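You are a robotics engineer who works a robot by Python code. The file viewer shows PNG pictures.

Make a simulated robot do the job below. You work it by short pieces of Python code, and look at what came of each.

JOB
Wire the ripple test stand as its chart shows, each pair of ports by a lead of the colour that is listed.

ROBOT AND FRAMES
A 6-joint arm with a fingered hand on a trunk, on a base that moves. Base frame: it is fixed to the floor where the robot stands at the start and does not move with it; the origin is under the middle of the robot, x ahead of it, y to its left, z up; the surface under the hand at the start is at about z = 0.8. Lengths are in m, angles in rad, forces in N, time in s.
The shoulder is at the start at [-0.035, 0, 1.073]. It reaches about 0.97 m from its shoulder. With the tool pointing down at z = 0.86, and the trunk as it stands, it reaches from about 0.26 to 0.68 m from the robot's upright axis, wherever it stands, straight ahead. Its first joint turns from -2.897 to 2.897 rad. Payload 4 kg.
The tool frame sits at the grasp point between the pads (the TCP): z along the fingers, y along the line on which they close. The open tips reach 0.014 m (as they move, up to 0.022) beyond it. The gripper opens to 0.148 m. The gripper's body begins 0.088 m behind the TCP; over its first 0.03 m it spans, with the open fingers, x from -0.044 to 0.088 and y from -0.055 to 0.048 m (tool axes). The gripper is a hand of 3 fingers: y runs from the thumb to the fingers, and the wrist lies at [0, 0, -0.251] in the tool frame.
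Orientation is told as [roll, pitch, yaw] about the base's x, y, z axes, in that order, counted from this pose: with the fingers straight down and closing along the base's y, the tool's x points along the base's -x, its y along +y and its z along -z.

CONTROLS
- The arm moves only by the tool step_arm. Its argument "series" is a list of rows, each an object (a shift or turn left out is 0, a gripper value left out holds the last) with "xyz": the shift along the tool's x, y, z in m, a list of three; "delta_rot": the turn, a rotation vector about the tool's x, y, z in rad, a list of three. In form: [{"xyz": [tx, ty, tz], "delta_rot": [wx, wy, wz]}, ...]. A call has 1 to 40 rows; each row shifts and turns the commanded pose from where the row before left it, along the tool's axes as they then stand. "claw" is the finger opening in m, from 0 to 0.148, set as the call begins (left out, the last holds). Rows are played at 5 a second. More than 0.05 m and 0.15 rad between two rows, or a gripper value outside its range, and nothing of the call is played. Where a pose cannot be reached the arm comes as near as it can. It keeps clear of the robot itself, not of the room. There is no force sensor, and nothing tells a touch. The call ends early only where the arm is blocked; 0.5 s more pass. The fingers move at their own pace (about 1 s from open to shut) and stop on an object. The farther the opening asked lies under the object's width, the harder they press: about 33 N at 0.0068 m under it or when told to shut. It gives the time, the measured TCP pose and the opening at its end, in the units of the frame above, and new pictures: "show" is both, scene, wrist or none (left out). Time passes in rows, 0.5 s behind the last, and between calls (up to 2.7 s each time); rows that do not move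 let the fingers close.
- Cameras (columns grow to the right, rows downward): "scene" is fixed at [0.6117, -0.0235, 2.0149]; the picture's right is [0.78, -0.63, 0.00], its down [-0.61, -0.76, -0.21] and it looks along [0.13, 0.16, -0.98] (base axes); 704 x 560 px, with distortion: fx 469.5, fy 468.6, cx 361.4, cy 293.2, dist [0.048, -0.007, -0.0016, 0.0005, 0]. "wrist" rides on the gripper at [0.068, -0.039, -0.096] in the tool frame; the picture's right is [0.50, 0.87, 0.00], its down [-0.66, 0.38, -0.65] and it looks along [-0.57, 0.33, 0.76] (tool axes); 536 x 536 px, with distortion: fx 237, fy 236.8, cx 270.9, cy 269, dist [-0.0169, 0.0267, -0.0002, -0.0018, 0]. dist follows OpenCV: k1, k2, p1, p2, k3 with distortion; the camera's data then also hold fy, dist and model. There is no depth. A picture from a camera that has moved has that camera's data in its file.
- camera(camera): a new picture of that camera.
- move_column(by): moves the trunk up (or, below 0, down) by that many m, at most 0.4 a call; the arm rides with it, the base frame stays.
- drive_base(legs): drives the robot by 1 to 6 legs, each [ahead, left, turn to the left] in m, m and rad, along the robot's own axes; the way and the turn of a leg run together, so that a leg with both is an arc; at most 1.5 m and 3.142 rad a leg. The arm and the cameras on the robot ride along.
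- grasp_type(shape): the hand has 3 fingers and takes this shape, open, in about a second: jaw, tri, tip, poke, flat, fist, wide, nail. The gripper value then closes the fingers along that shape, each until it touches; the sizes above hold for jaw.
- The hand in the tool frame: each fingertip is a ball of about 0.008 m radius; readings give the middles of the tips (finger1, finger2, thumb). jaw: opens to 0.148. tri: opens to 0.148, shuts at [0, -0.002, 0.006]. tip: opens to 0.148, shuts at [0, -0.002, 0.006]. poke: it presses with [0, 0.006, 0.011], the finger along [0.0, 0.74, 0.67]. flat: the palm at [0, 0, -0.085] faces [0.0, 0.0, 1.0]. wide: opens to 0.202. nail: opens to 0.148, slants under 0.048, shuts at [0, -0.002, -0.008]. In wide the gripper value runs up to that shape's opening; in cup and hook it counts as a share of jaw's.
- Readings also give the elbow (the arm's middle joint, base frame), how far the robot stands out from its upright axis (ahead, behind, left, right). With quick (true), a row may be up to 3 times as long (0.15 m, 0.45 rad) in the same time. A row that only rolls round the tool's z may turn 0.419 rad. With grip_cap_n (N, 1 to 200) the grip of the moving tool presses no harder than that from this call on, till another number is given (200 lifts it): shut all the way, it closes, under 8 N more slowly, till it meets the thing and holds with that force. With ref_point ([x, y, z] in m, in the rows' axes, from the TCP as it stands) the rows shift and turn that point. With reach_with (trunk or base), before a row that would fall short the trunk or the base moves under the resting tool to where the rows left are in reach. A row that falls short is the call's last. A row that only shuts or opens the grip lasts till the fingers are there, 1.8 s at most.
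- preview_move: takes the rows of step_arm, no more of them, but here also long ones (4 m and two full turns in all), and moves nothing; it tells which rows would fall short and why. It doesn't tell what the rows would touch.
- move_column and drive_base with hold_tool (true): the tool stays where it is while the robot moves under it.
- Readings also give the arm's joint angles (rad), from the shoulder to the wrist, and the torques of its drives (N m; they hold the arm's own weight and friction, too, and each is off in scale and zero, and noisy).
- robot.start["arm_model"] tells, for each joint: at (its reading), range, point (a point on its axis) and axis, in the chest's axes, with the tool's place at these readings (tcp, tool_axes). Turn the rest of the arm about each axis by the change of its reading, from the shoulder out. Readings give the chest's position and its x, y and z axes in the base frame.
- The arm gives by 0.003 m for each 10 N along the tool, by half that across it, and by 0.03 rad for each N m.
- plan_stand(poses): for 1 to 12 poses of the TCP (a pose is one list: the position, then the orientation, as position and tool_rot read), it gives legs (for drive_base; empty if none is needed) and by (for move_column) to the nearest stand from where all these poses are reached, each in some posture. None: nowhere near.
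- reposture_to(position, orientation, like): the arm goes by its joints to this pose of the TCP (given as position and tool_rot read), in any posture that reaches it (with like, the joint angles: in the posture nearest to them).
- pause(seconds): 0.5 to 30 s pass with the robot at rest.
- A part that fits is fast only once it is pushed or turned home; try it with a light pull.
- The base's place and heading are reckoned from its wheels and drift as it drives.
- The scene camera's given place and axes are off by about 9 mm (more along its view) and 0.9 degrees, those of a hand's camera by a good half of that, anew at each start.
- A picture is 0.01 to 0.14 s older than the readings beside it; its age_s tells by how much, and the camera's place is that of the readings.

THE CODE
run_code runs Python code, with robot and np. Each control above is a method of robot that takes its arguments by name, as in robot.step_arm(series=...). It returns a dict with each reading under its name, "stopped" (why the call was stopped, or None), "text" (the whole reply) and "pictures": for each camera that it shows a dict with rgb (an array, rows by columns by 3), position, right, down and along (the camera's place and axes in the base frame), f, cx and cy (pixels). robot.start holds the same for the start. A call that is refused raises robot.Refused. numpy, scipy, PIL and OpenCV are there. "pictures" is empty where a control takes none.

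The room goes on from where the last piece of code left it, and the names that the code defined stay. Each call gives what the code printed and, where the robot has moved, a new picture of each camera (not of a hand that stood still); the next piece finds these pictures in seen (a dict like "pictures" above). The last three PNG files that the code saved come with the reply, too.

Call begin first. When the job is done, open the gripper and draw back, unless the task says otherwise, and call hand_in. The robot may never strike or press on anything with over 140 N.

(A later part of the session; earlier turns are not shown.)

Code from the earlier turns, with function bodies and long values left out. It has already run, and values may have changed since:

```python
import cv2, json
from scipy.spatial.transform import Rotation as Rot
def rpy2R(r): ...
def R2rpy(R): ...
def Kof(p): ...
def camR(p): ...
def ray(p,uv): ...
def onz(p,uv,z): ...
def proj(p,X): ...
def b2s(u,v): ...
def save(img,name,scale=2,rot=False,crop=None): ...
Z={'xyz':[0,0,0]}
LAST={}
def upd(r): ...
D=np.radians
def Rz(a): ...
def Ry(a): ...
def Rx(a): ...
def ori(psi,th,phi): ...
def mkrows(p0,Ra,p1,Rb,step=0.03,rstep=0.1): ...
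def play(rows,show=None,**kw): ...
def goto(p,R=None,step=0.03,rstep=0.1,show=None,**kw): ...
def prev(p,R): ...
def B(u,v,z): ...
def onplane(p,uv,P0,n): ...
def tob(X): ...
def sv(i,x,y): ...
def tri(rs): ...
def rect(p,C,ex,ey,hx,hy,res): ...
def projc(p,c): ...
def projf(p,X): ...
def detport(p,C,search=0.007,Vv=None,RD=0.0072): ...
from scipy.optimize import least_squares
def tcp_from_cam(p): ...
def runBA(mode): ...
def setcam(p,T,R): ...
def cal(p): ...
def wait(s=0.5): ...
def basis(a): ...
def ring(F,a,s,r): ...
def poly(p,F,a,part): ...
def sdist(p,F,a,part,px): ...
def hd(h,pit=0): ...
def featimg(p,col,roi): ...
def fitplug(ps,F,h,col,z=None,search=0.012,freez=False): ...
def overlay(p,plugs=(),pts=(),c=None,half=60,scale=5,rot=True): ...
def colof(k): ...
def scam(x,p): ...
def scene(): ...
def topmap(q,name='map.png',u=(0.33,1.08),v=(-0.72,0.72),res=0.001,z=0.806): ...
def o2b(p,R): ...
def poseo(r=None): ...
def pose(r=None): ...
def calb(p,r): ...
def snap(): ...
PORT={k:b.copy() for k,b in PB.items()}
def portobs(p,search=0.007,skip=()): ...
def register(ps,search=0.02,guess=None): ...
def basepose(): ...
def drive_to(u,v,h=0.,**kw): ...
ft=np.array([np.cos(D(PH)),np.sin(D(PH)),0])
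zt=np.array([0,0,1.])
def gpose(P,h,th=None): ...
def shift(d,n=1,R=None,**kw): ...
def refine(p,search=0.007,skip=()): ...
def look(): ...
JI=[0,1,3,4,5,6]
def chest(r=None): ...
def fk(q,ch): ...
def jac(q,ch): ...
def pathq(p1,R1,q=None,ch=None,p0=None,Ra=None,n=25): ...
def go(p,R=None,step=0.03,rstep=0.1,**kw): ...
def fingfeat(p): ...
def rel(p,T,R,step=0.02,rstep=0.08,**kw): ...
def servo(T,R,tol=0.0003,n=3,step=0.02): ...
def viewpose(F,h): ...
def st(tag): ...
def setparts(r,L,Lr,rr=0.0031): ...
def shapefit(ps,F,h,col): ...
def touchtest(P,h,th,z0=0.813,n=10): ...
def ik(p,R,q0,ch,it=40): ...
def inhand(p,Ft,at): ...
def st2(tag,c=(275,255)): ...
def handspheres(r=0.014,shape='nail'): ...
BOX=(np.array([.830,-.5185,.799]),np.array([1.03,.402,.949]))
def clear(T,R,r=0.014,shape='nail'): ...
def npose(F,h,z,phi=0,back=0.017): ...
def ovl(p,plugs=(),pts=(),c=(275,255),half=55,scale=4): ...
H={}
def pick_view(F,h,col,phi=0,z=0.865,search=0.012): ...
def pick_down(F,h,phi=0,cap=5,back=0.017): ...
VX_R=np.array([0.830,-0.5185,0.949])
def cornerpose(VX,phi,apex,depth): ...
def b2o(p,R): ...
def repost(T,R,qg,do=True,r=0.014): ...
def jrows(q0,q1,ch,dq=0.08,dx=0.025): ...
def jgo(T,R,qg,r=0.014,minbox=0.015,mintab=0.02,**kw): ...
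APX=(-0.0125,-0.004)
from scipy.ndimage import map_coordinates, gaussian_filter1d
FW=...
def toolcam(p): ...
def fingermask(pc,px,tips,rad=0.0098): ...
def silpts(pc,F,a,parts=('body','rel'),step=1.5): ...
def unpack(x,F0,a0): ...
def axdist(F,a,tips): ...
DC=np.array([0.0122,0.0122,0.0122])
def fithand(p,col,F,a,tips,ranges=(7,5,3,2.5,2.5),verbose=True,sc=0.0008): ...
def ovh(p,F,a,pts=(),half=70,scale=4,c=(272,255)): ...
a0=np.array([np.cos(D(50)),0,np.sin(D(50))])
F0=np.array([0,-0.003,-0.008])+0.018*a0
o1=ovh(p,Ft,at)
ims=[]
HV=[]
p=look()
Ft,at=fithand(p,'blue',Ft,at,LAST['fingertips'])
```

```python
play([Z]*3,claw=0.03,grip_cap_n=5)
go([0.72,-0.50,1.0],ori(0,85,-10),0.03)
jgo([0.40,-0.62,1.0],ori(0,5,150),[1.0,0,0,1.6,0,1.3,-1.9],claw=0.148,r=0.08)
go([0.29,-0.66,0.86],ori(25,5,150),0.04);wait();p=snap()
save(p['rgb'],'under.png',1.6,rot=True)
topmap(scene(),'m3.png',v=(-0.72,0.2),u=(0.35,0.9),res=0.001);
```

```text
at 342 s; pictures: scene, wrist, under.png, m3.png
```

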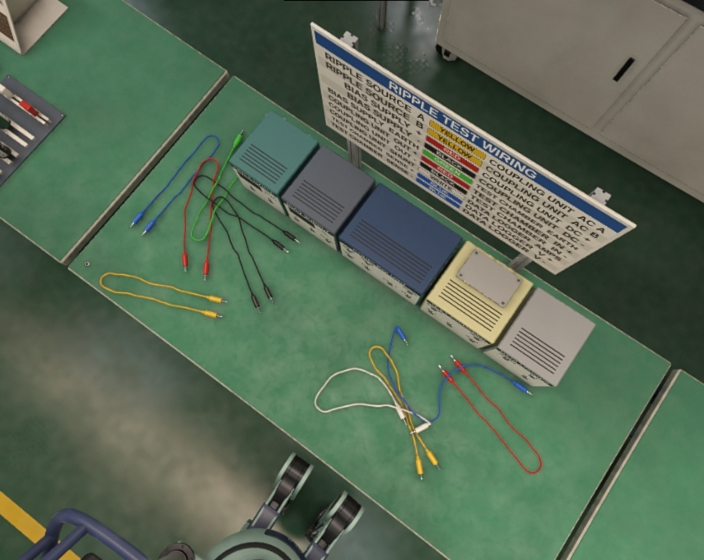

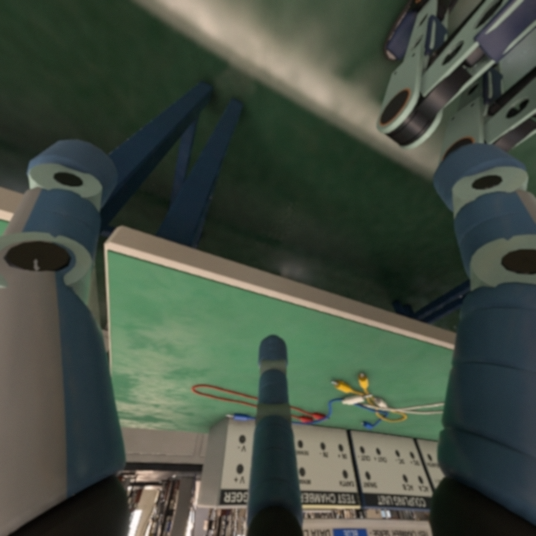

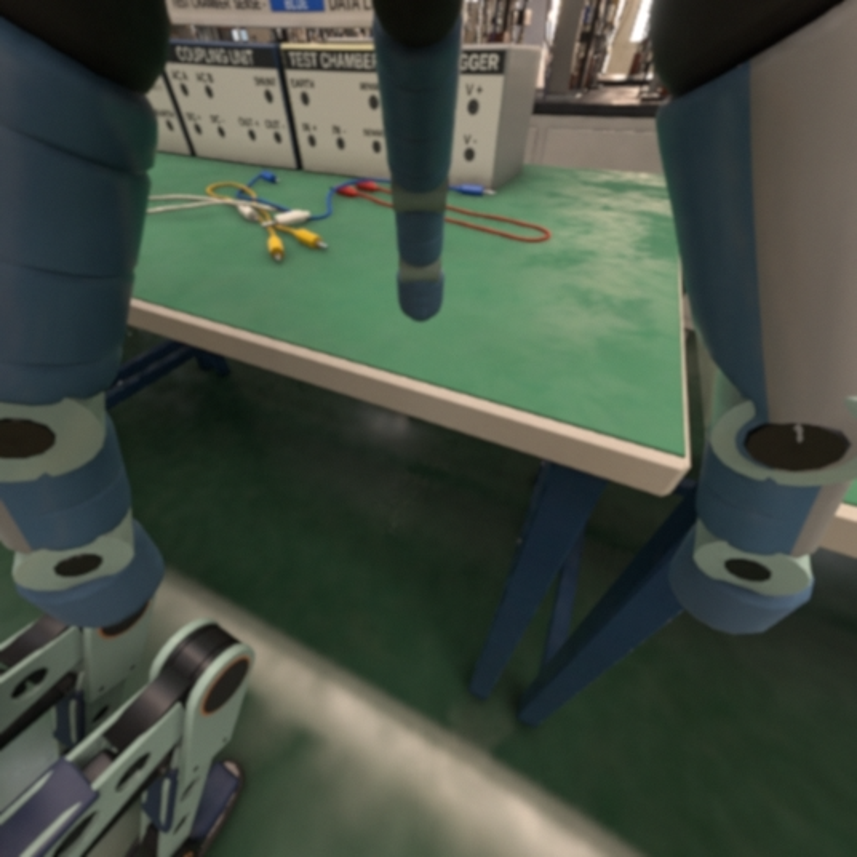

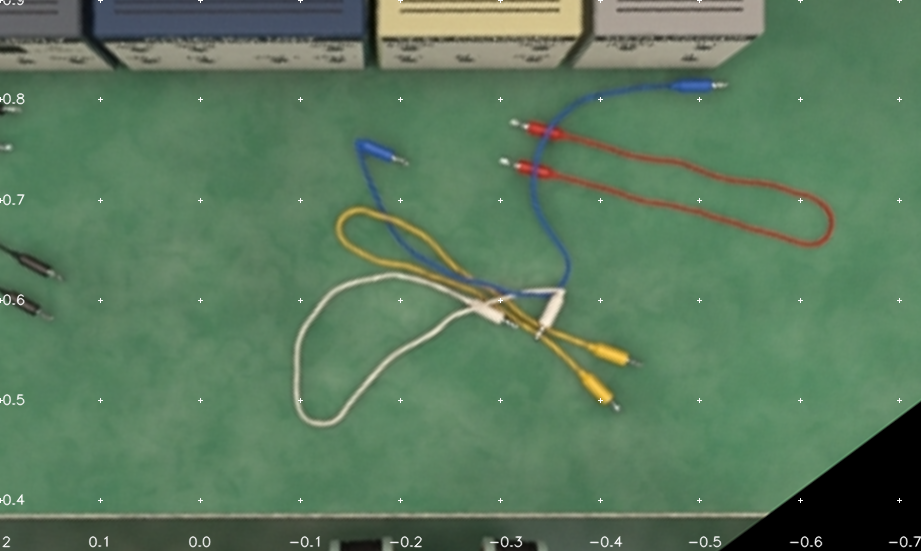

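```python
go([0.40,-0.62,0.95],ori(0,5,150),0.04);go([0.56,-0.33,0.95],ori(0,5,150),0.04)
r=drive_to(0.13,-0.27);print(r['stands out'])
ps=[]
for (P,h_,th) in [([0.68,-0.33,0.93],0,5),([0.66,-0.20,0.90],0,0)]:
    go(P,ori(h_,th,150),0.04,0.12);wait();ps.append(snap())
register(ps)
go([0.585,-0.30,0.865],ori(0,-20,150),0.04,0.12);wait();p=look()
topmap(p,'m4.png',u=(0.52,0.70),v=(-0.43,-0.17),res=0.0002);
```

```text
drive None [ 0.13  -0.271 -0.007]
[0.591, 0.308, 0.331, 0.26]
[['OUT-', 'TC_E', 'IN_+', 'IN_-', 'SEN-', 'AMPS', 'V_+', 'V_-'], ['DC_-', 'OUT+', 'OUT-', 'SHUNT', 'IN_-', 'SEN+', 'SEN-']]
reg [-0.0005 -0.0001 -0.0004] cost 7.9 [[-0.183  -0.1681 -0.1753 -0.3769 -0.4151 -0.3379]
 [ 0.183   0.1681 -0.5733  0.3315 -0.0513  0.4631]]
goto err [-0.0029 -0.0013 -0.0009] 0.007
at 352 s; pictures: scene, wrist, m4.png
```

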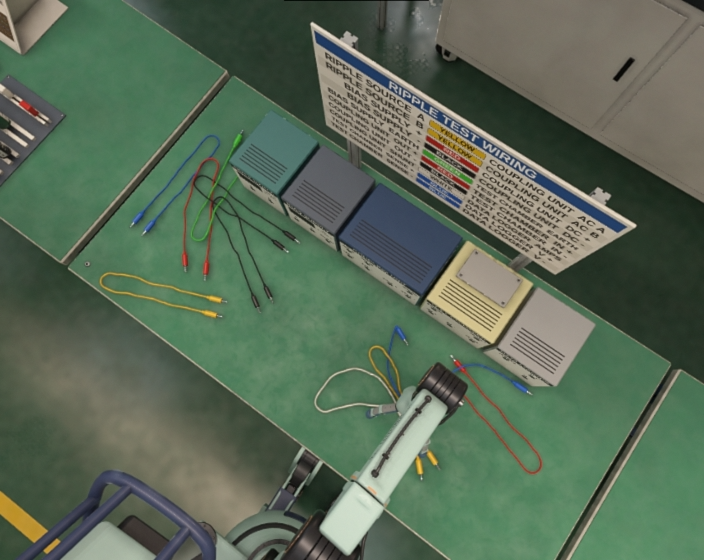

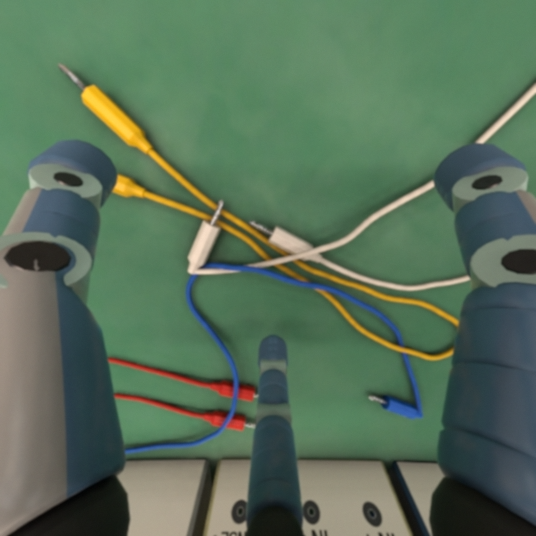

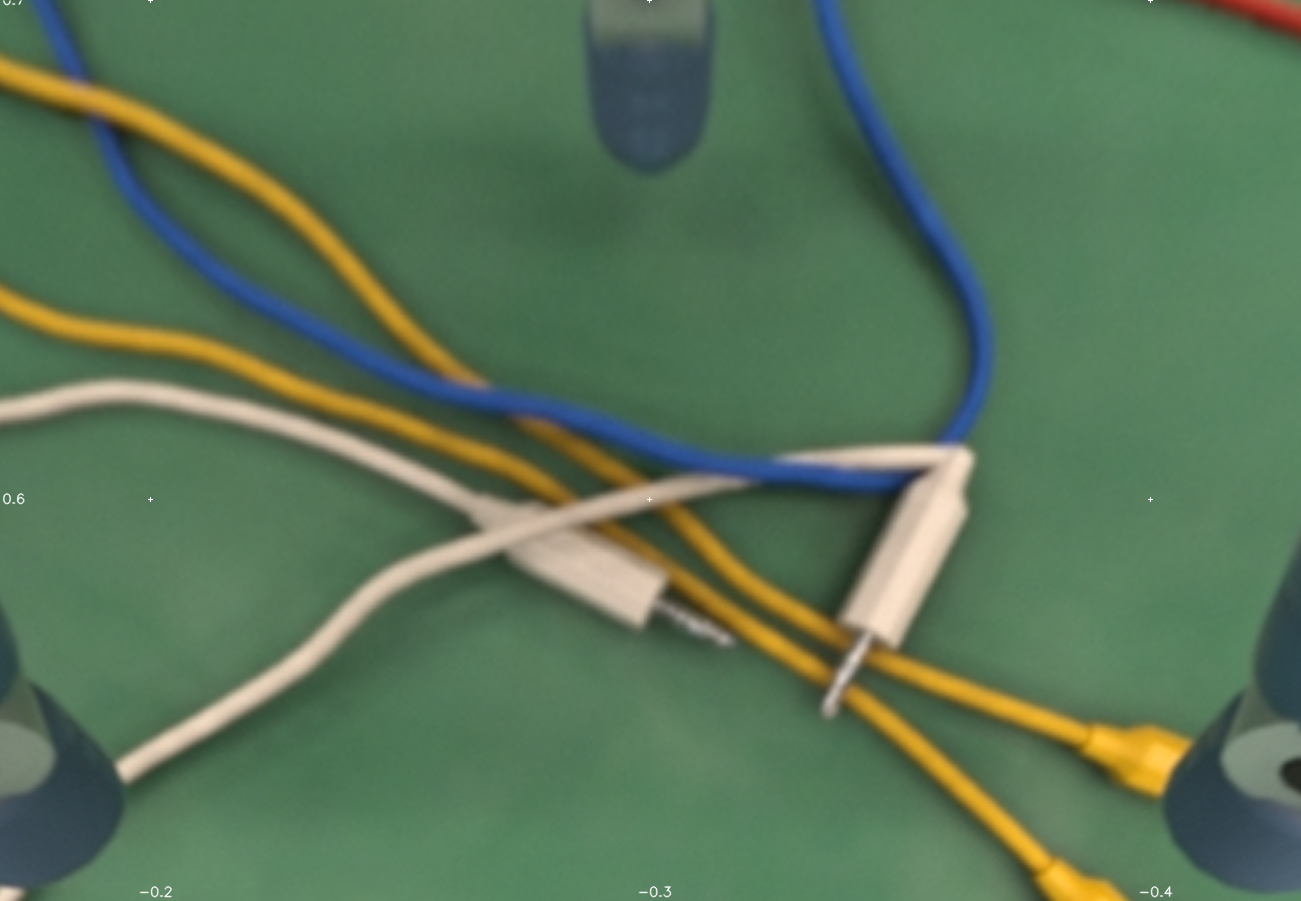

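```python
shift([0,0,0.07],2);upd(robot.grasp_type(shape='jaw'));play([Z]*5,claw=0.0)
go([0.72,-0.45,0.90],ori(0,20,90),0.04,0.12)
go([0.775,-0.50,0.85],ori(0,45,30),0.03,0.12);wait();p=look()
F,h,e=fitplug(p,[0.814,-0.51],-90,'blue');print(F,h,e,p['nport'],LAST['joint angles']);o1=ovl(p,[(F,hd(h))],c=projf(p,F)[0])
R=ori(0,45,30);ct_=-0.003*ft+0.005*zt
C=F-0.014*hd(h)+[0,0,0.006+0.0095];print(clear(C-R@ct_,R,0.005,'jaw'))
p=servo(C+[0,0,0.006]-R@ct_,R,tol=0.0006);tq=[]
for i in range(9):
    shift([0,0,-0.001]);tq.append(LAST['joint torques'][3])
    if i>1 and tq[-1]-tq[0]>0.7: break
p=look();print(tq,p['T']+p['R']@ct_-C);o2=ovl(p,[(F,hd(h))])
shift([-0.008,-0.03,0],6);shift([-0.025,-0.025,0],6);shift([0,0,0.03],2);shift([-0.03,0,0.01],2);p=look()
save(np.hstack([o1,o2]),'o21.png',1)
```

```text
[ 0.8125 -0.5095  0.805 ] -89.12184839360671 0.08019497380409518 2 [0.492, 0.279, 0.0, 1.595, 0.993, 0.503, -0.152]
(np.float64(0.0009), 2, np.float64(0.0121), 6)
[-8.17, -7.87, -8.17, -8.11, -7.35] [-0.0001  0.0006  0.0012]
at 373 s; pictures: scene, wrist, o21.png
```

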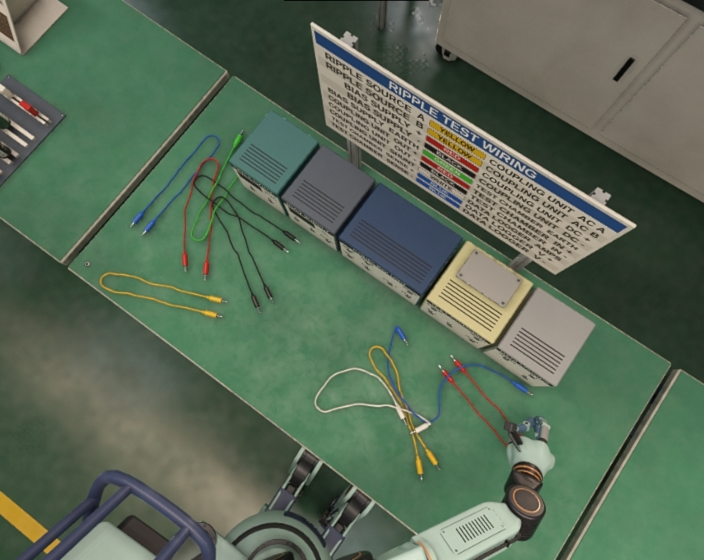

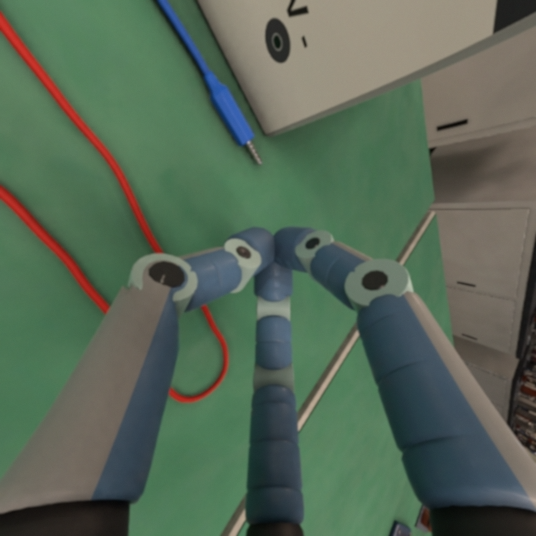

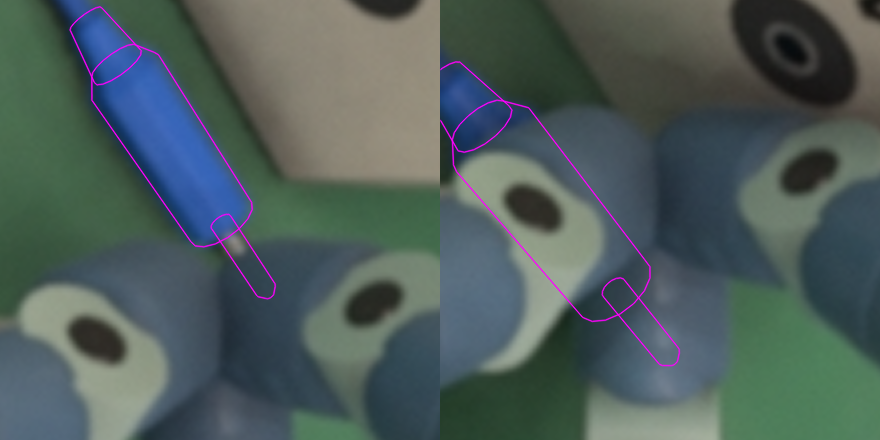

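```python
F,h,e=fitplug(p,F,h,'blue');print(F,h,e)
_hs=handspheres
def handspheres(r=0.014,shape='nail'):
    if shape!='poke': return _hs(r,shape)
    S=[]
    for az in(30,150,270):
        e=np.array([np.cos(D(az)),np.sin(D(az)),0])
        pts_=[(-.001,.006,.009),(.0125,-.008,.009),(.036,-.035,.011),(.034,-.095,.013)] if az==270 else [(.018,-.031,.009),(.04,-.03,.009),(.066,-.05,.011),(.034,-.095,.013)]
        for (r0,z0,q0),(r1,z1,q1) in zip(pts_[:-1],pts_[1:]):
            for s in(0,.5): S.append(np.r_[e*(r0+(r1-r0)*s)+zt*(z0+(z1-z0)*s),q0+(q1-q0)*s])
    return np.vstack([S,_hs(r,'nail')[18:]])
TIPK=np.array([0,0.001,0.006])
def pokesearch(path,hs=range(-60,121,15),ths=(15,25,35,45),phs=range(0,360,20)):
    out=[];ch=chest();S=handspheres(0,'poke');keep=np.arange(len(S))!=12
    for h_ in hs:
        for th in ths:
            for ph in phs:
                R=ori(h_,th,ph);c=9
                for X in path:
                    Y=np.array(X)-R@TIPK+S[:,:3]@R.T;dv=np.maximum(BOX[0]-Y,Y-BOX[1]);d=np.where((dv>0).any(1),np.linalg.norm(np.maximum(dv,0),axis=1),dv.max(1))-S[:,3]
                    c=min(c,d[keep].min(),(Y[:,2]-.799-S[:,3])[keep].min())
                if c>0.003: out.append((c,h_,th,ph))
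    out.sort(reverse=True);res_=[]
    for c,h_,th,ph in out[:60]:
        R=ori(h_,th,ph);q,m,e,s=pathq(np.array(path[0])-R@TIPK+[0,0,0.03],R,n=8)
        if m>0.1 and e<0.002 and s>0.25: res_.append((round(c,4),h_,th,ph,q[JI].round(2)))
        if len(res_)>5: break
    return res_
pth=[(0.826,-0.531,0.809),(0.808,-0.529,0.809),(0.795,-0.512,0.809),(0.76,-0.50,0.809)]
for x in pokesearch(pth): print(x)
```

```text
[ 0.8125 -0.5097  0.805 ] -88.63107142275445 0.09474700994567035
(np.float64(0.008), 30, 35, 220, array([0.57, 0.72, 0.75, 0.71, 1.22, 2.78]))
(np.float64(0.0067), 15, 35, 240, array([0.53, 0.59, 1.  , 0.66, 0.97, 2.63]))
(np.float64(0.0062), 15, 25, 240, array([0.49, 0.71, 0.69, 0.43, 1.21, 2.85]))
(np.float64(0.0061), 30, 35, 240, array([0.57, 0.72, 0.75, 0.71, 1.21, 2.43]))
(np.float64(0.0053), 0, 45, 260, array([0.5 , 0.44, 1.35, 0.88, 0.57, 2.25]))
(np.float64(0.0053), -15, 45, 260, array([0.42, 0.39, 1.41, 0.5 , 0.37, 2.81]))
at 373 s; pictures: none, as the robot has not moved
```

```python
go([0.70,-0.55,0.93],ori(10,35,30),0.03)
upd(robot.grasp_type(shape='poke'))
R=ori(15,35,240)
jgo(np.array([0.74,-0.55,0.90])-R@TIPK,R,[0.5,0.5,0,1.0,0.6,0.9,2.6])
go(np.array([0.80,-0.545,0.84])-R@TIPK,R);print(LAST['fingertips'][2])
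p=servo(np.array([0.826,-0.535,0.822])-R@TIPK,R,tol=0.0008,n=2);o1=ovl(p,[(F,hd(h))],c=(272,255),half=70,scale=3)
rel(p,np.array([0.826,-0.531,0.8095])-R@TIPK,R,0.005)
ims=[o1]
for A,Bq in zip(pth[:-1],pth[1:]):
    shift(np.array(Bq)-np.array(A),4);ims.append(ovl(look(),c=(272,255),half=70,scale=3))
shift([0.004,0,0.04],2);save(np.hstack(ims),'o22.png',1)
```

```text
goto err [-0.0011 -0.0024 -0.0015] 0.006
[0.0003, -0.0008, 0.0063]
at 391 s; pictures: scene, wrist, o22.png
```

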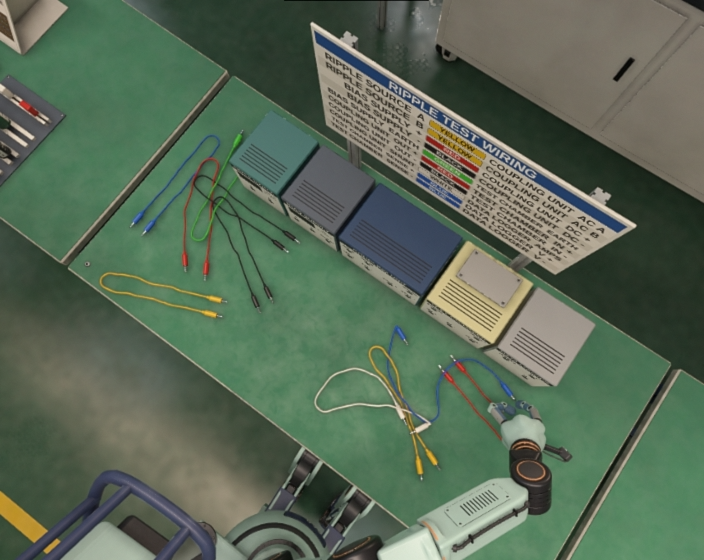

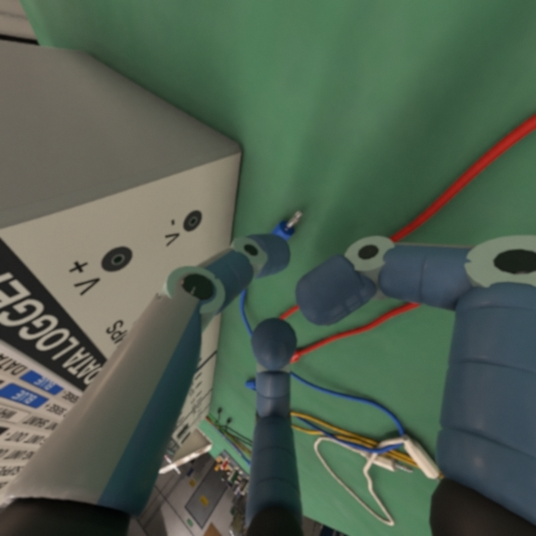

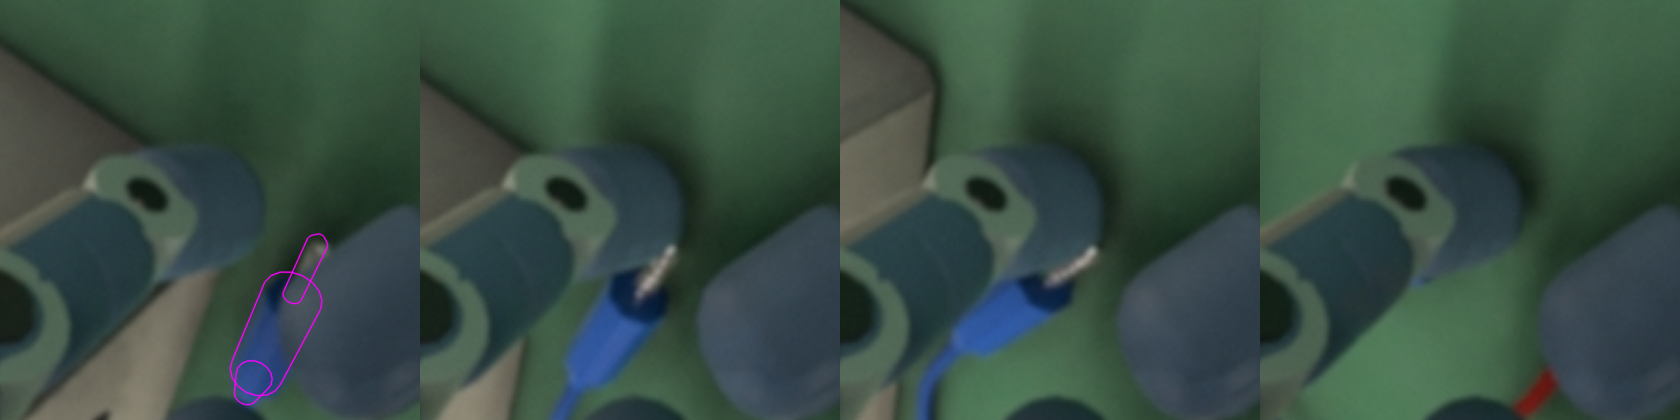

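```python
def wrap(a): return (a+180)%360-180
def downq(T,R):
    ch=chest();bu,bv,bh=basepose();az=np.arctan2(T[1]-bv,T[0]-bu+0.04)-bh
    q=np.array([-az,0.3,0,1.2,0,1.3,0.]);A=fk(q,ch)[1];d=A.T@R[:,0];ang=np.arctan2(d[1],d[0]);q[6]=ang
    q,e=ik(np.array(T),R,q,ch);q[6]=np.radians(wrap(np.degrees(q[6])));return q,e
def options(F,h):
    for phi in(0,60,180,240):
        T,R=npose(F,h,0.80,phi);q,e=downq(T,R);q2,e2=downq(T+[0,0,0.065],R);c=clear(T,R,0.023)
        print(phi,'clear',c[0],c[1],'J7',round(q[6],2),'J4',round(q2[3],2),'err',round(max(e,e2),3))
def above(F,h,phi,z=0.865,r=0.03,**kw):
    T,R=npose(F,h,z,phi);q,e=downq(T,R);return jgo(T,R,q,r=r,minbox=0.002,mintab=0.02,**kw)
def sceneplug(F,h,col,search=0.02):
    F,h,e=fitplug(scene(),F,h,col,search=search);print('scene',F,round(h),round(e,2));return F,h
go([0.66,-0.52,0.95],pose()[1]);upd(robot.grasp_type(shape='nail'));play([Z]*4,claw=0.030)
jgo([0.62,-0.62,0.95],ori(0,0,150),[0.6,0.3,0,1.2,0,1.3,-1.5])
F,h=sceneplug([0.765,-0.49],-120,'blue');options(F,h)
topmap(scene(),'m5.png',v=(-0.72,-0.1),u=(0.45,0.87),res=0.0008);
```

```text
scene [ 0.7851 -0.4842  0.805 ] -108 0.07
0 clear -0.0178 16 J7 -3.12 J4 0.2 err 0.025
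60 clear -0.0469 42 J7 2.12 J4 0.2 err 0.036
180 clear -0.0173 4 J7 0.03 J4 0.2 err 0.036
240 clear -0.0178 10 J7 -1.03 J4 0.2 err 0.025
at 408 s; pictures: scene, wrist, m5.png
```

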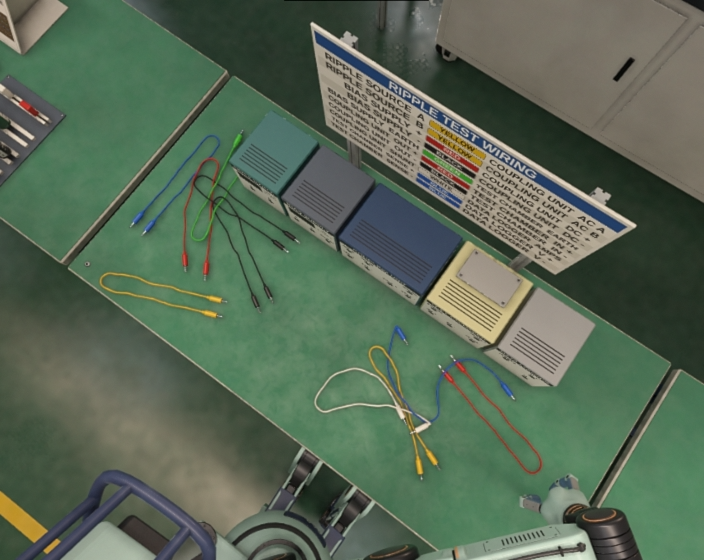

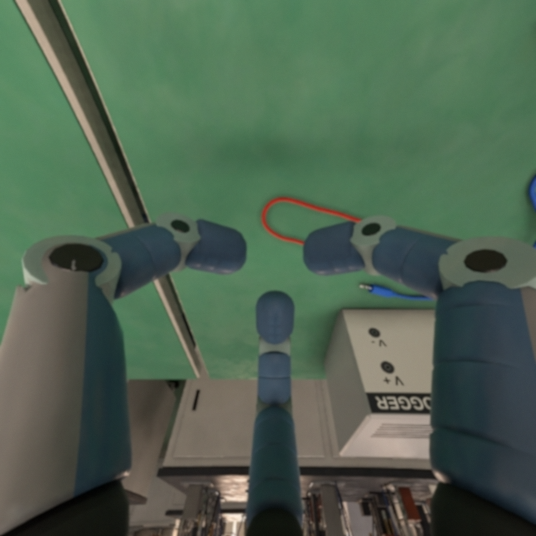

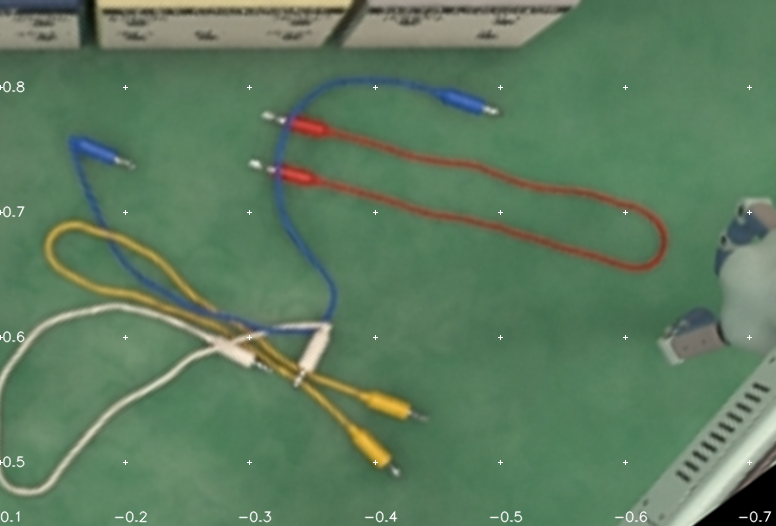

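```python
upd(robot.grasp_type(shape='poke'))
def pk(X,R): return np.array(X,float)-R@TIPK
def pokeclear(X,R):
    S=handspheres(0,'poke');Y=pk(X,R)+S[:,:3]@R.T;dv=np.maximum(BOX[0]-Y,Y-BOX[1]);d=np.where((dv>0).any(1),np.linalg.norm(np.maximum(dv,0),axis=1),dv.max(1))-S[:,3]
    t=Y[:,2]-.799-S[:,3];k=np.arange(len(S));return round(d.min(),4),round(t[(k<12)|(k>17)].min(),4)
for o_ in[(15,20,240),(15,25,250),(15,30,255),(15,35,240),(20,35,265)]:
    R=ori(*o_);print(o_,pokeclear([0.76,-0.465,0.809],R),pokeclear([0.81,-0.465,0.809],R),ik(pk([0.81,-0.465,0.83],R),R,[0.5,0.5,0,1.0,0.6,0.9,2.6],chest()))
def sweep(path,R,zs=0.8085):
    go(pk([*path[0],0.845],R),R);p=look();rel(p,pk([*path[0],0.82],R),R);p=look();rel(p,pk([*path[0],zs],R),R,0.005)
    for A,Bq in zip(path[:-1],path[1:]):
        d=np.r_[np.array(Bq)-np.array(A),0];shift(d,int(np.ceil(np.linalg.norm(d)/0.008)))
    shift(np.r_[-d[:2]/np.linalg.norm(d)*0.004,0.004],1);shift([0,0,0.035],2)
R=ori(15,25,250)
jgo(pk([0.72,-0.48,0.89],R),R,[0.5,0.5,0,1.0,0.6,0.9,2.6],minbox=0.005)
sweep([(0.762,-0.46),(0.665,-0.47)],R)
go(pk([0.66,-0.62,0.90],R),R)
topmap(scene(),'m6.png',v=(-0.72,-0.1),u=(0.45,0.87),res=0.0008);
```

```text
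(15, 20, 240) (np.float64(0.0387), np.float64(0.0233)) (np.float64(-0.0113), np.float64(0.0233)) (array([0.381 , 0.5847, 0.    , 0.9083, 0.32  , 1.1481, 2.9517]), np.float64(1.160296035773822e-05))
(15, 25, 250) (np.float64(0.042), np.float64(0.0211)) (np.float64(-0.008), np.float64(0.0211)) (array([0.401 , 0.5242, 0.    , 1.0472, 0.4133, 1.0184, 2.6925]), np.float64(1.6529358119694176e-07))
(15, 30, 255) (np.float64(0.0464), np.float64(0.0185)) (np.float64(-0.0036), np.float64(0.0185)) (array([0.4208, 0.4772, 0.    , 1.1652, 0.5275, 0.9064, 2.4986]), np.float64(2.635415050177953e-07))
(15, 35, 240) (np.float64(0.0516), np.float64(0.0111)) (np.float64(0.0016), np.float64(0.0111)) (array([0.4407, 0.4415, 0.    , 1.2679, 0.6672, 0.8128, 2.6268]), np.float64(1.441283619060743e-07))
(20, 35, 265) (np.float64(0.0516), np.float64(0.0179)) (np.float64(0.0016), np.float64(0.0179)) (array([0.4571, 0.4675, 0.    , 1.2242, 0.6975, 0.8809, 2.0964]), np.float64(9.37772560270717e-05))
at 430 s; pictures: scene, wrist, m6.png
```

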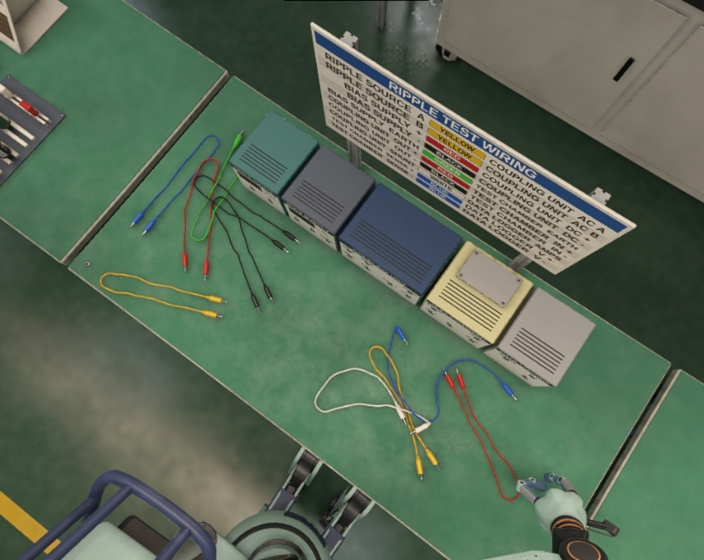

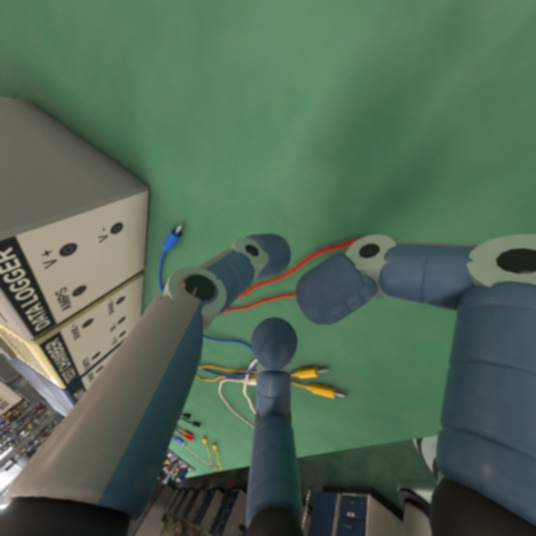

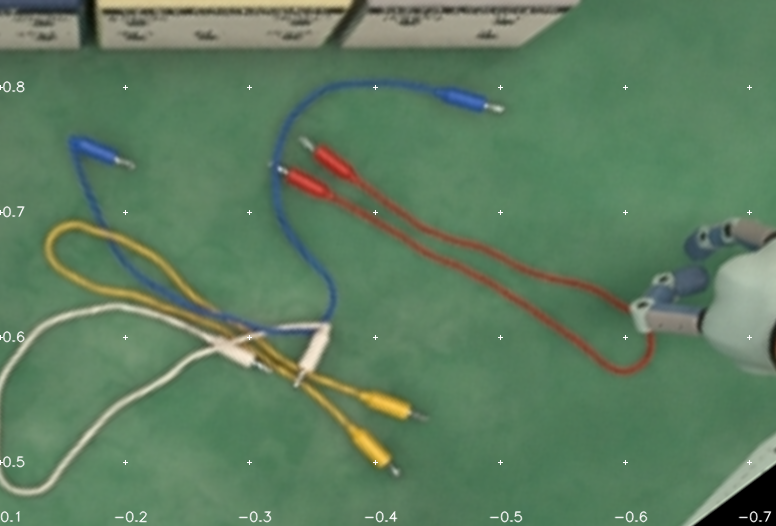

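```python
F,h=sceneplug(F,h,'blue',0.008)
R=ori(15,43,265);C=F-0.016*hd(h);print(C,pokeclear([C[0]+0.019,C[1],0.809],R))
go(pk([0.76,-0.48,0.87],R),R)
sweep([(C[0]+0.019,C[1]),(0.745,C[1]-0.004)],R,0.809)
go(pk([0.64,-0.60,0.93],R),R);upd(robot.grasp_type(shape='nail'));play([Z]*4,claw=0.030)
F,h=sceneplug([0.73,-0.49],h,'blue');options(F,h)
topmap(scene(),'m7.png',v=(-0.72,-0.1),u=(0.45,0.87),res=0.0008);
```

```text
scene [ 0.7874 -0.4848  0.805 ] -105 0.08
[ 0.7916 -0.4694  0.805 ] (np.float64(0.0085), np.float64(0.0124))
scene [ 0.7261 -0.4833  0.805 ] -127 0.07
0 clear 0.0437 16 J7 -2.84 J4 0.79 err 0.0
60 clear 0.0014 42 J7 2.39 J4 0.68 err 0.0
180 clear 0.0282 4 J7 0.29 J4 0.68 err 0.0
240 clear 0.0437 10 J7 -0.75 J4 0.79 err 0.0
at 444 s; pictures: scene, wrist, m7.png
```

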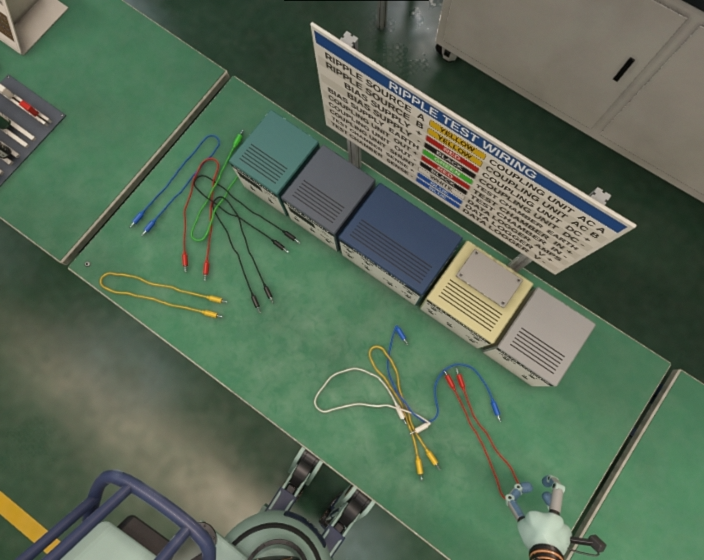

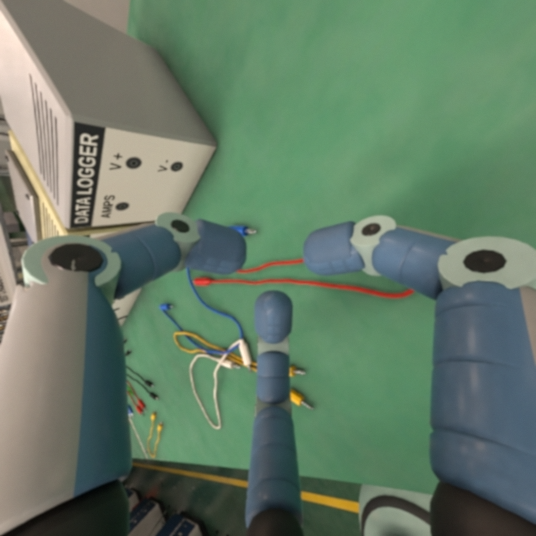

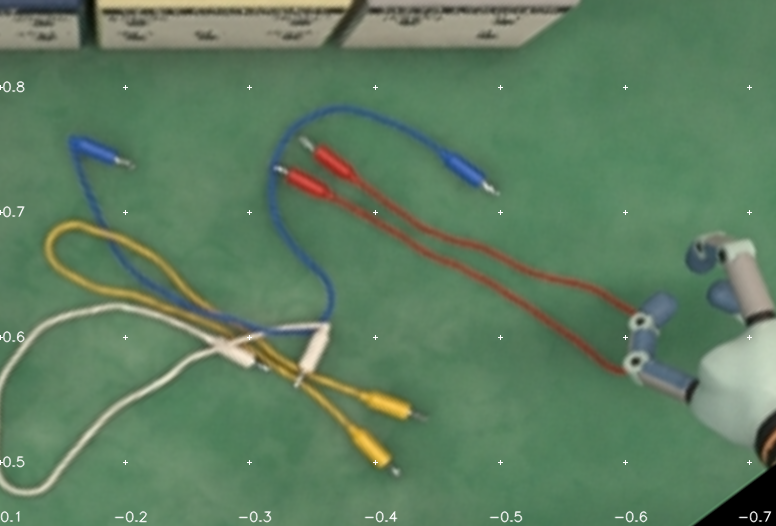

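```python
jgo([0.66,-0.50,0.92],ori(0,0,150),[0.4,0.3,0,1.2,0,1.3,-1.5])
above(F,h,0)
F,h,o=pick_view(F,h,'blue');options(F,h)
o=[o]+pick_down(F,h,0);save(np.hstack(o),'o23.png',1)
```

```text
clear (np.float64(0.0406), 16, np.float64(0.066), 0) (np.float64(0.0437), 16, np.float64(0.001), 0)
plug [ 0.7224 -0.4824  0.805 ] -127.5 res 0.068 ports 7
0 clear 0.0475 16 J7 -2.84 J4 0.82 err 0.0
60 clear 0.0053 42 J7 2.39 J4 0.72 err 0.0
180 clear 0.0317 4 J7 0.3 J4 0.72 err 0.0
240 clear 0.0475 10 J7 -0.74 J4 0.82 err 0.0
down [ 0.0005 -0.0004  0.0011] [ 0.0169 -0.0049 -0.0054]
held 0.0157 [[0.0116, 0.0076, -0.0088], [-0.012, 0.0065, -0.009], [-0.0002, -0.0163, -0.0076]]
at 462 s; pictures: scene, wrist, o23.png
```

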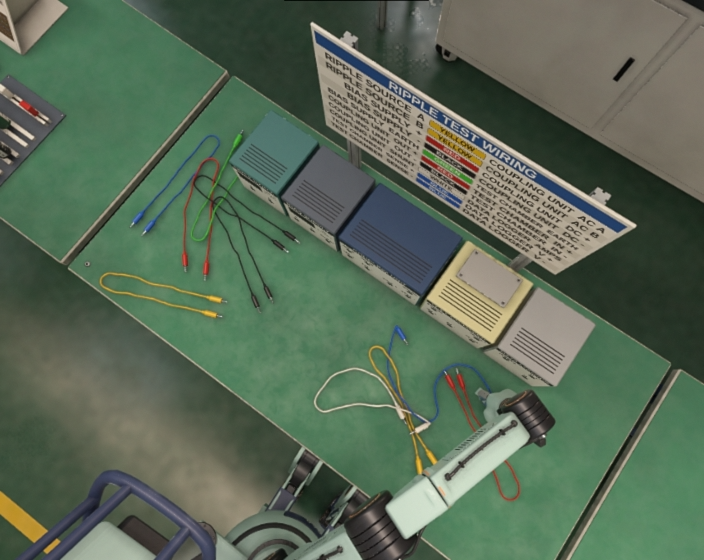

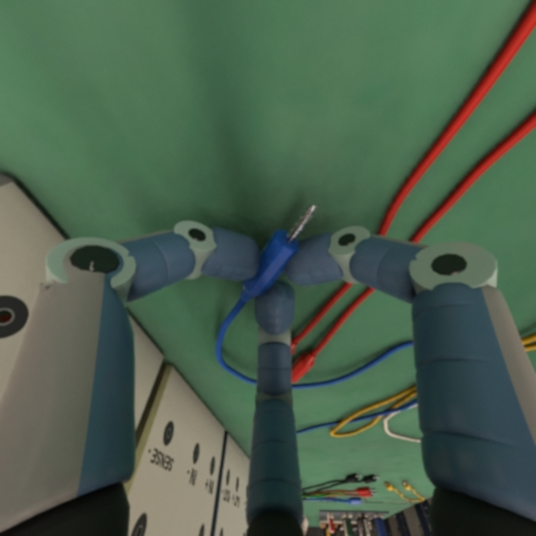

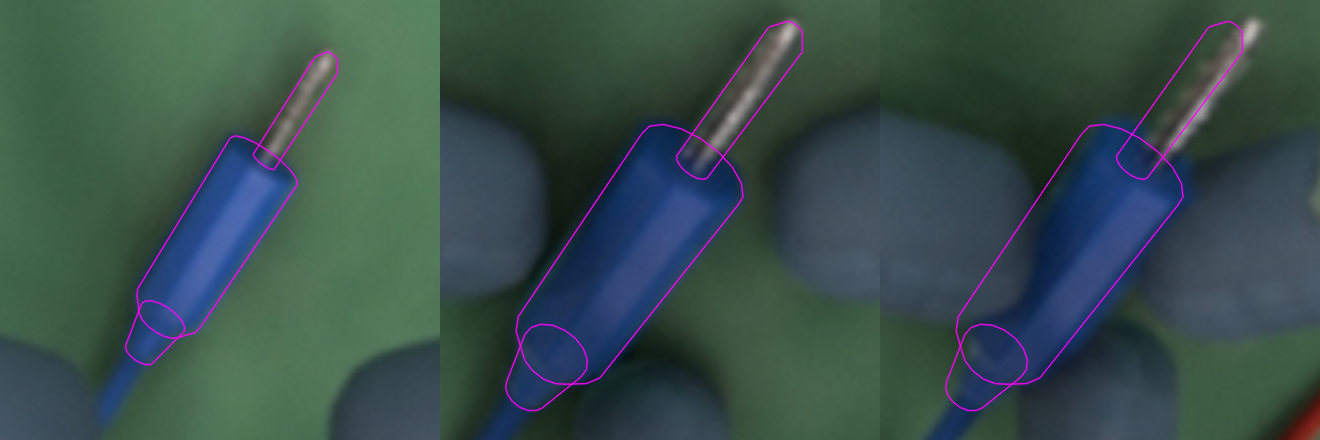

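```python
def to_horizontal(P,phi=-22,via=None,hdg=0):
    T,R=pose()
    if via is not None: go(via,R,0.025)
    q=np.array(LAST['joint angles']);q1,e=ik(np.array(P),ori(hdg,90,phi),[q[0],0.1,0,2.0,-0.5*np.sign(q[0]),-0.9,1.9],chest())
    if abs(q[6]-q1[6])>1.0:
        q2=q.copy();q2[6]=q1[6];play(jrows(q,q2,chest(),dq=0.125)[0])
    return jgo(P,ori(hdg,90,phi),q1,minbox=0.01)
def rotabout(Ct,rv_world,n=4):
    T,R=pose();rv=R.T@np.array(rv_world)/n
    dR=Rot.from_rotvec(rv).as_matrix();return play([{'xyz':(Ct-dR@Ct).tolist(),'delta_rot':rv.tolist()}]*n)
GC=np.array([0,-0.002,-0.0085])
def report(col,tag='',**kw):
    p=look();H['Ft'],H['at']=fithand(p,col,H['Ft'],H['at'],LAST['fingertips'],**kw);F_,a_=H['Ft'],H['at']
    s=(F_[2]+0.0085)/max(a_[2],0.3);print('   ',tag,'cross',((F_-a_*s)[:2]*1000).round(1),'ahead',round(s*1000,1),'az',round(np.degrees(np.arctan2(a_[1],a_[0]))),'open',LAST['opening'],'ports',p['nport']);return p
shift([0,0,0.03],3)
to_horizontal([0.73,-0.47,0.97],via=[0.62,-0.42,0.92])
p=report('blue')
go(*cornerpose(VX_R,-22,APX,-0.04),0.02)
p=servo(*cornerpose(VX_R,-22,APX,-0.008),tol=0.0005,n=2);print(p['nport'],p['R'].T@(VX_R-p['T']))
rel(p,*cornerpose(VX_R,-22,(-0.012,-0.004),0.0),0.004);shift([0.017,0,0],9)
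H['at']=np.array([.72,-.12,.68]);H['Ft']=np.array([0.015,-0.0055,0.007])
p=report('blue');print(p['R'].T@(VX_R-p['T']));ims=[ovh(p,H['Ft'],H['at'],scale=3)]
for i in range(2):
    T,R=pose();ax=np.cross([0,0,1],H['at']);ax/=np.linalg.norm(ax);rotabout(GC,R@ax*D(8),4);p=report('blue');print(p['R'].T@(VX_R-p['T']),clear(p['T'],p['R'],0.012));ims.append(ovh(p,H['Ft'],H['at'],scale=3))
save(np.hstack(ims),'o24.png',1)
```

```text
hand F [ 0.0197 -0.0056 -0.0069] a [ 0.9971 -0.0528 -0.0546] beta 93.1 n 63 / 65 mad 0.24 d [11.7792 11.2089 12.3449] r 6.18
     cross [14.4 -5.3] ahead 5.3 az -3 open 0.0157 ports 0
goto err [ 0.0005 -0.003   0.0011] 0.006
1 [-0.0132 -0.004   0.0082]
hand F [ 0.0144 -0.0043  0.0027] a [ 0.6724 -0.1342  0.7279] beta 43.3 n 96 / 96 mad 0.21 d [11.438  11.3156 13.2109] r 6.27
     cross [ 4.  -2.2] ahead 15.4 az -11 open 0.0146 ports 2
[-0.01   -0.0042 -0.0173]
hand F [ 0.014  -0.0037  0.0035] a [ 0.637  -0.1109  0.7629] beta 40.3 n 97 / 97 mad 0.19 d [11.0974 11.7135 13.1125] r 6.3
     cross [ 4.  -1.9] ahead 15.7 az -10 open 0.013 ports 2
[-0.0087 -0.005  -0.018 ] (np.float64(0.0018), 6, np.float64(0.0603), 44)
hand F [ 0.0125 -0.0039  0.0043] a [ 0.5376 -0.1226  0.8342] beta 33.5 n 94 / 95 mad 0.25 d [11.0931 11.89   13.1288] r 6.33
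     cross [ 4.3 -2. ] ahead 15.4 az -13 open 0.0124 ports 2
[-0.0069 -0.0048 -0.0192] (np.float64(0.0013), 6, np.float64(0.0273), 44)
at 490 s; pictures: scene, wrist, o24.png
```

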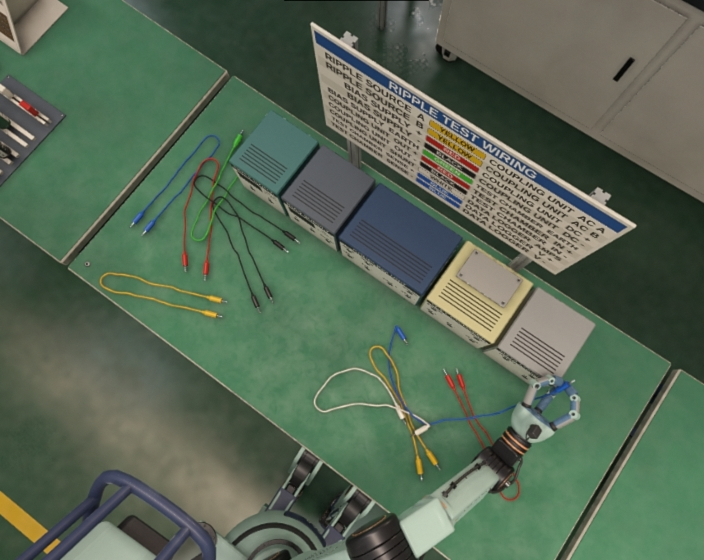

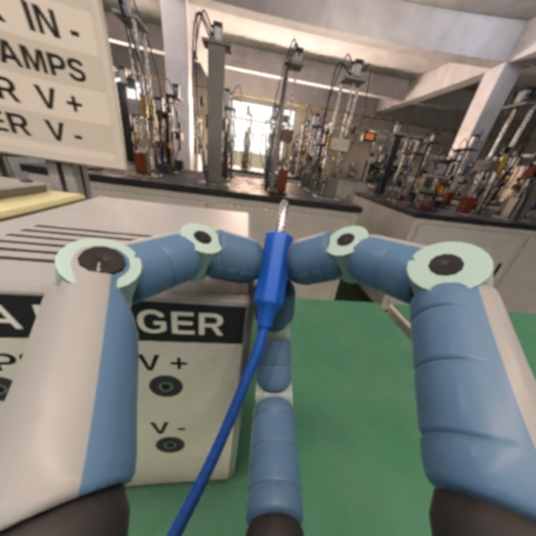

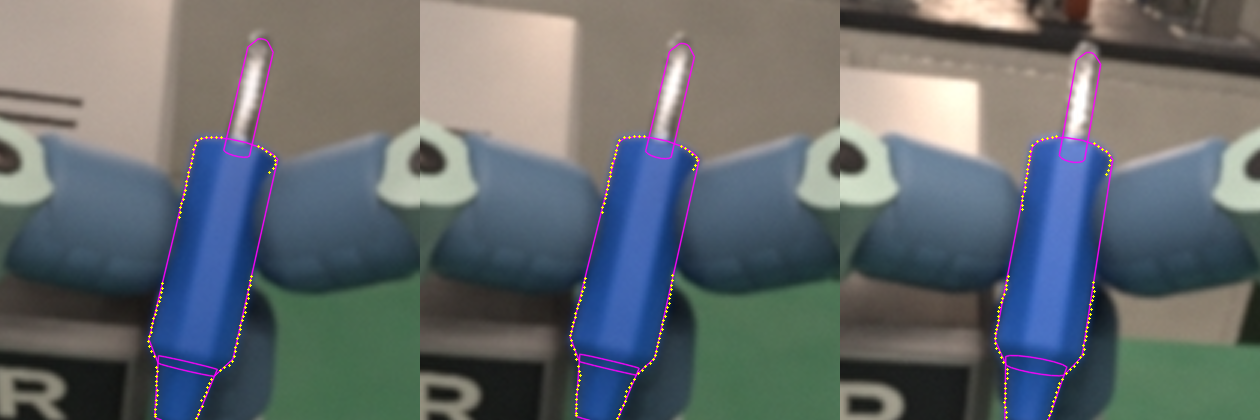

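```python
shift([-0.02,0,0],4);shift([-0.03,0,0.01],3);p=report('blue')
LPIN=0.018
def plugR(a,up):
    e=np.array([np.cos(D(up)),np.sin(D(up)),0]);e-=a*(e@a);e/=np.linalg.norm(e);return np.array([a,np.cross(e,a),e])
def inspose(k,up,gap,off=(0,0)):
    R=plugR(H['at'],up);return PORT[k]+[-gap,off[0],off[1]]-R@(H['Ft']+LPIN*H['at']),R
def insopts(k,ups=range(-60,61,20)):
    for up in ups:
        T,R=inspose(k,up,0.0);out=[]
        for sg in(1,-1):
            best=None
            for j5 in(-1.2,0,1.2):
                q,e=ik(T,R,[LAST['joint angles'][0],0.3,0,1.7,j5,sg*0.5,1.5-j5],chest())
                if e<1e-3 and q[5]*sg>0 and abs(q[4])<2.8 and abs(q[6])<2.95: best=q
            out.append(None if best is None else best[4:].round(2))
        c=clear(*inspose(k,up,-0.012),0.013);print(up,out,'box',c[0],c[1],'tab',c[2],c[3])
insopts('V_-');print(LAST['joint angles'])
```

```text
hand F [ 0.0126 -0.0038  0.0044] a [ 0.5556 -0.11    0.8241] beta 34.5 n 93 / 94 mad 0.25 d [11.2804 11.483  12.9892] r 6.28
     cross [ 3.9 -2. ] ahead 15.7 az -11 open 0.0119 ports 2
-60 [array([1.68, 1.1 , 0.64]), None] box 0.0026 2 tab 0.0065 10
-40 [array([1.6 , 0.86, 0.43]), None] box 0.0026 2 tab 0.0045 8
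-20 [array([1.59, 0.56, 0.13]), None] box 0.0026 2 tab 0.0048 8
0 [array([ 2.  ,  0.26, -0.57]), array([-1.14, -0.26,  2.57])] box 0.0026 2 tab 0.0105 8
20 [None, array([ 0.23, -0.29,  0.93])] box 0.0026 2 tab 0.0195 14
40 [None, array([ 0.54, -0.57,  0.38])] box 0.0026 2 tab 0.0076 16
60 [None, array([ 0.56, -0.84,  0.14])] box 0.0026 2 tab -0.0047 16
[0.527, 0.403, 0.0, 1.813, -0.424, -1.241, 2.367]
at 493 s; pictures: scene, wrist
```

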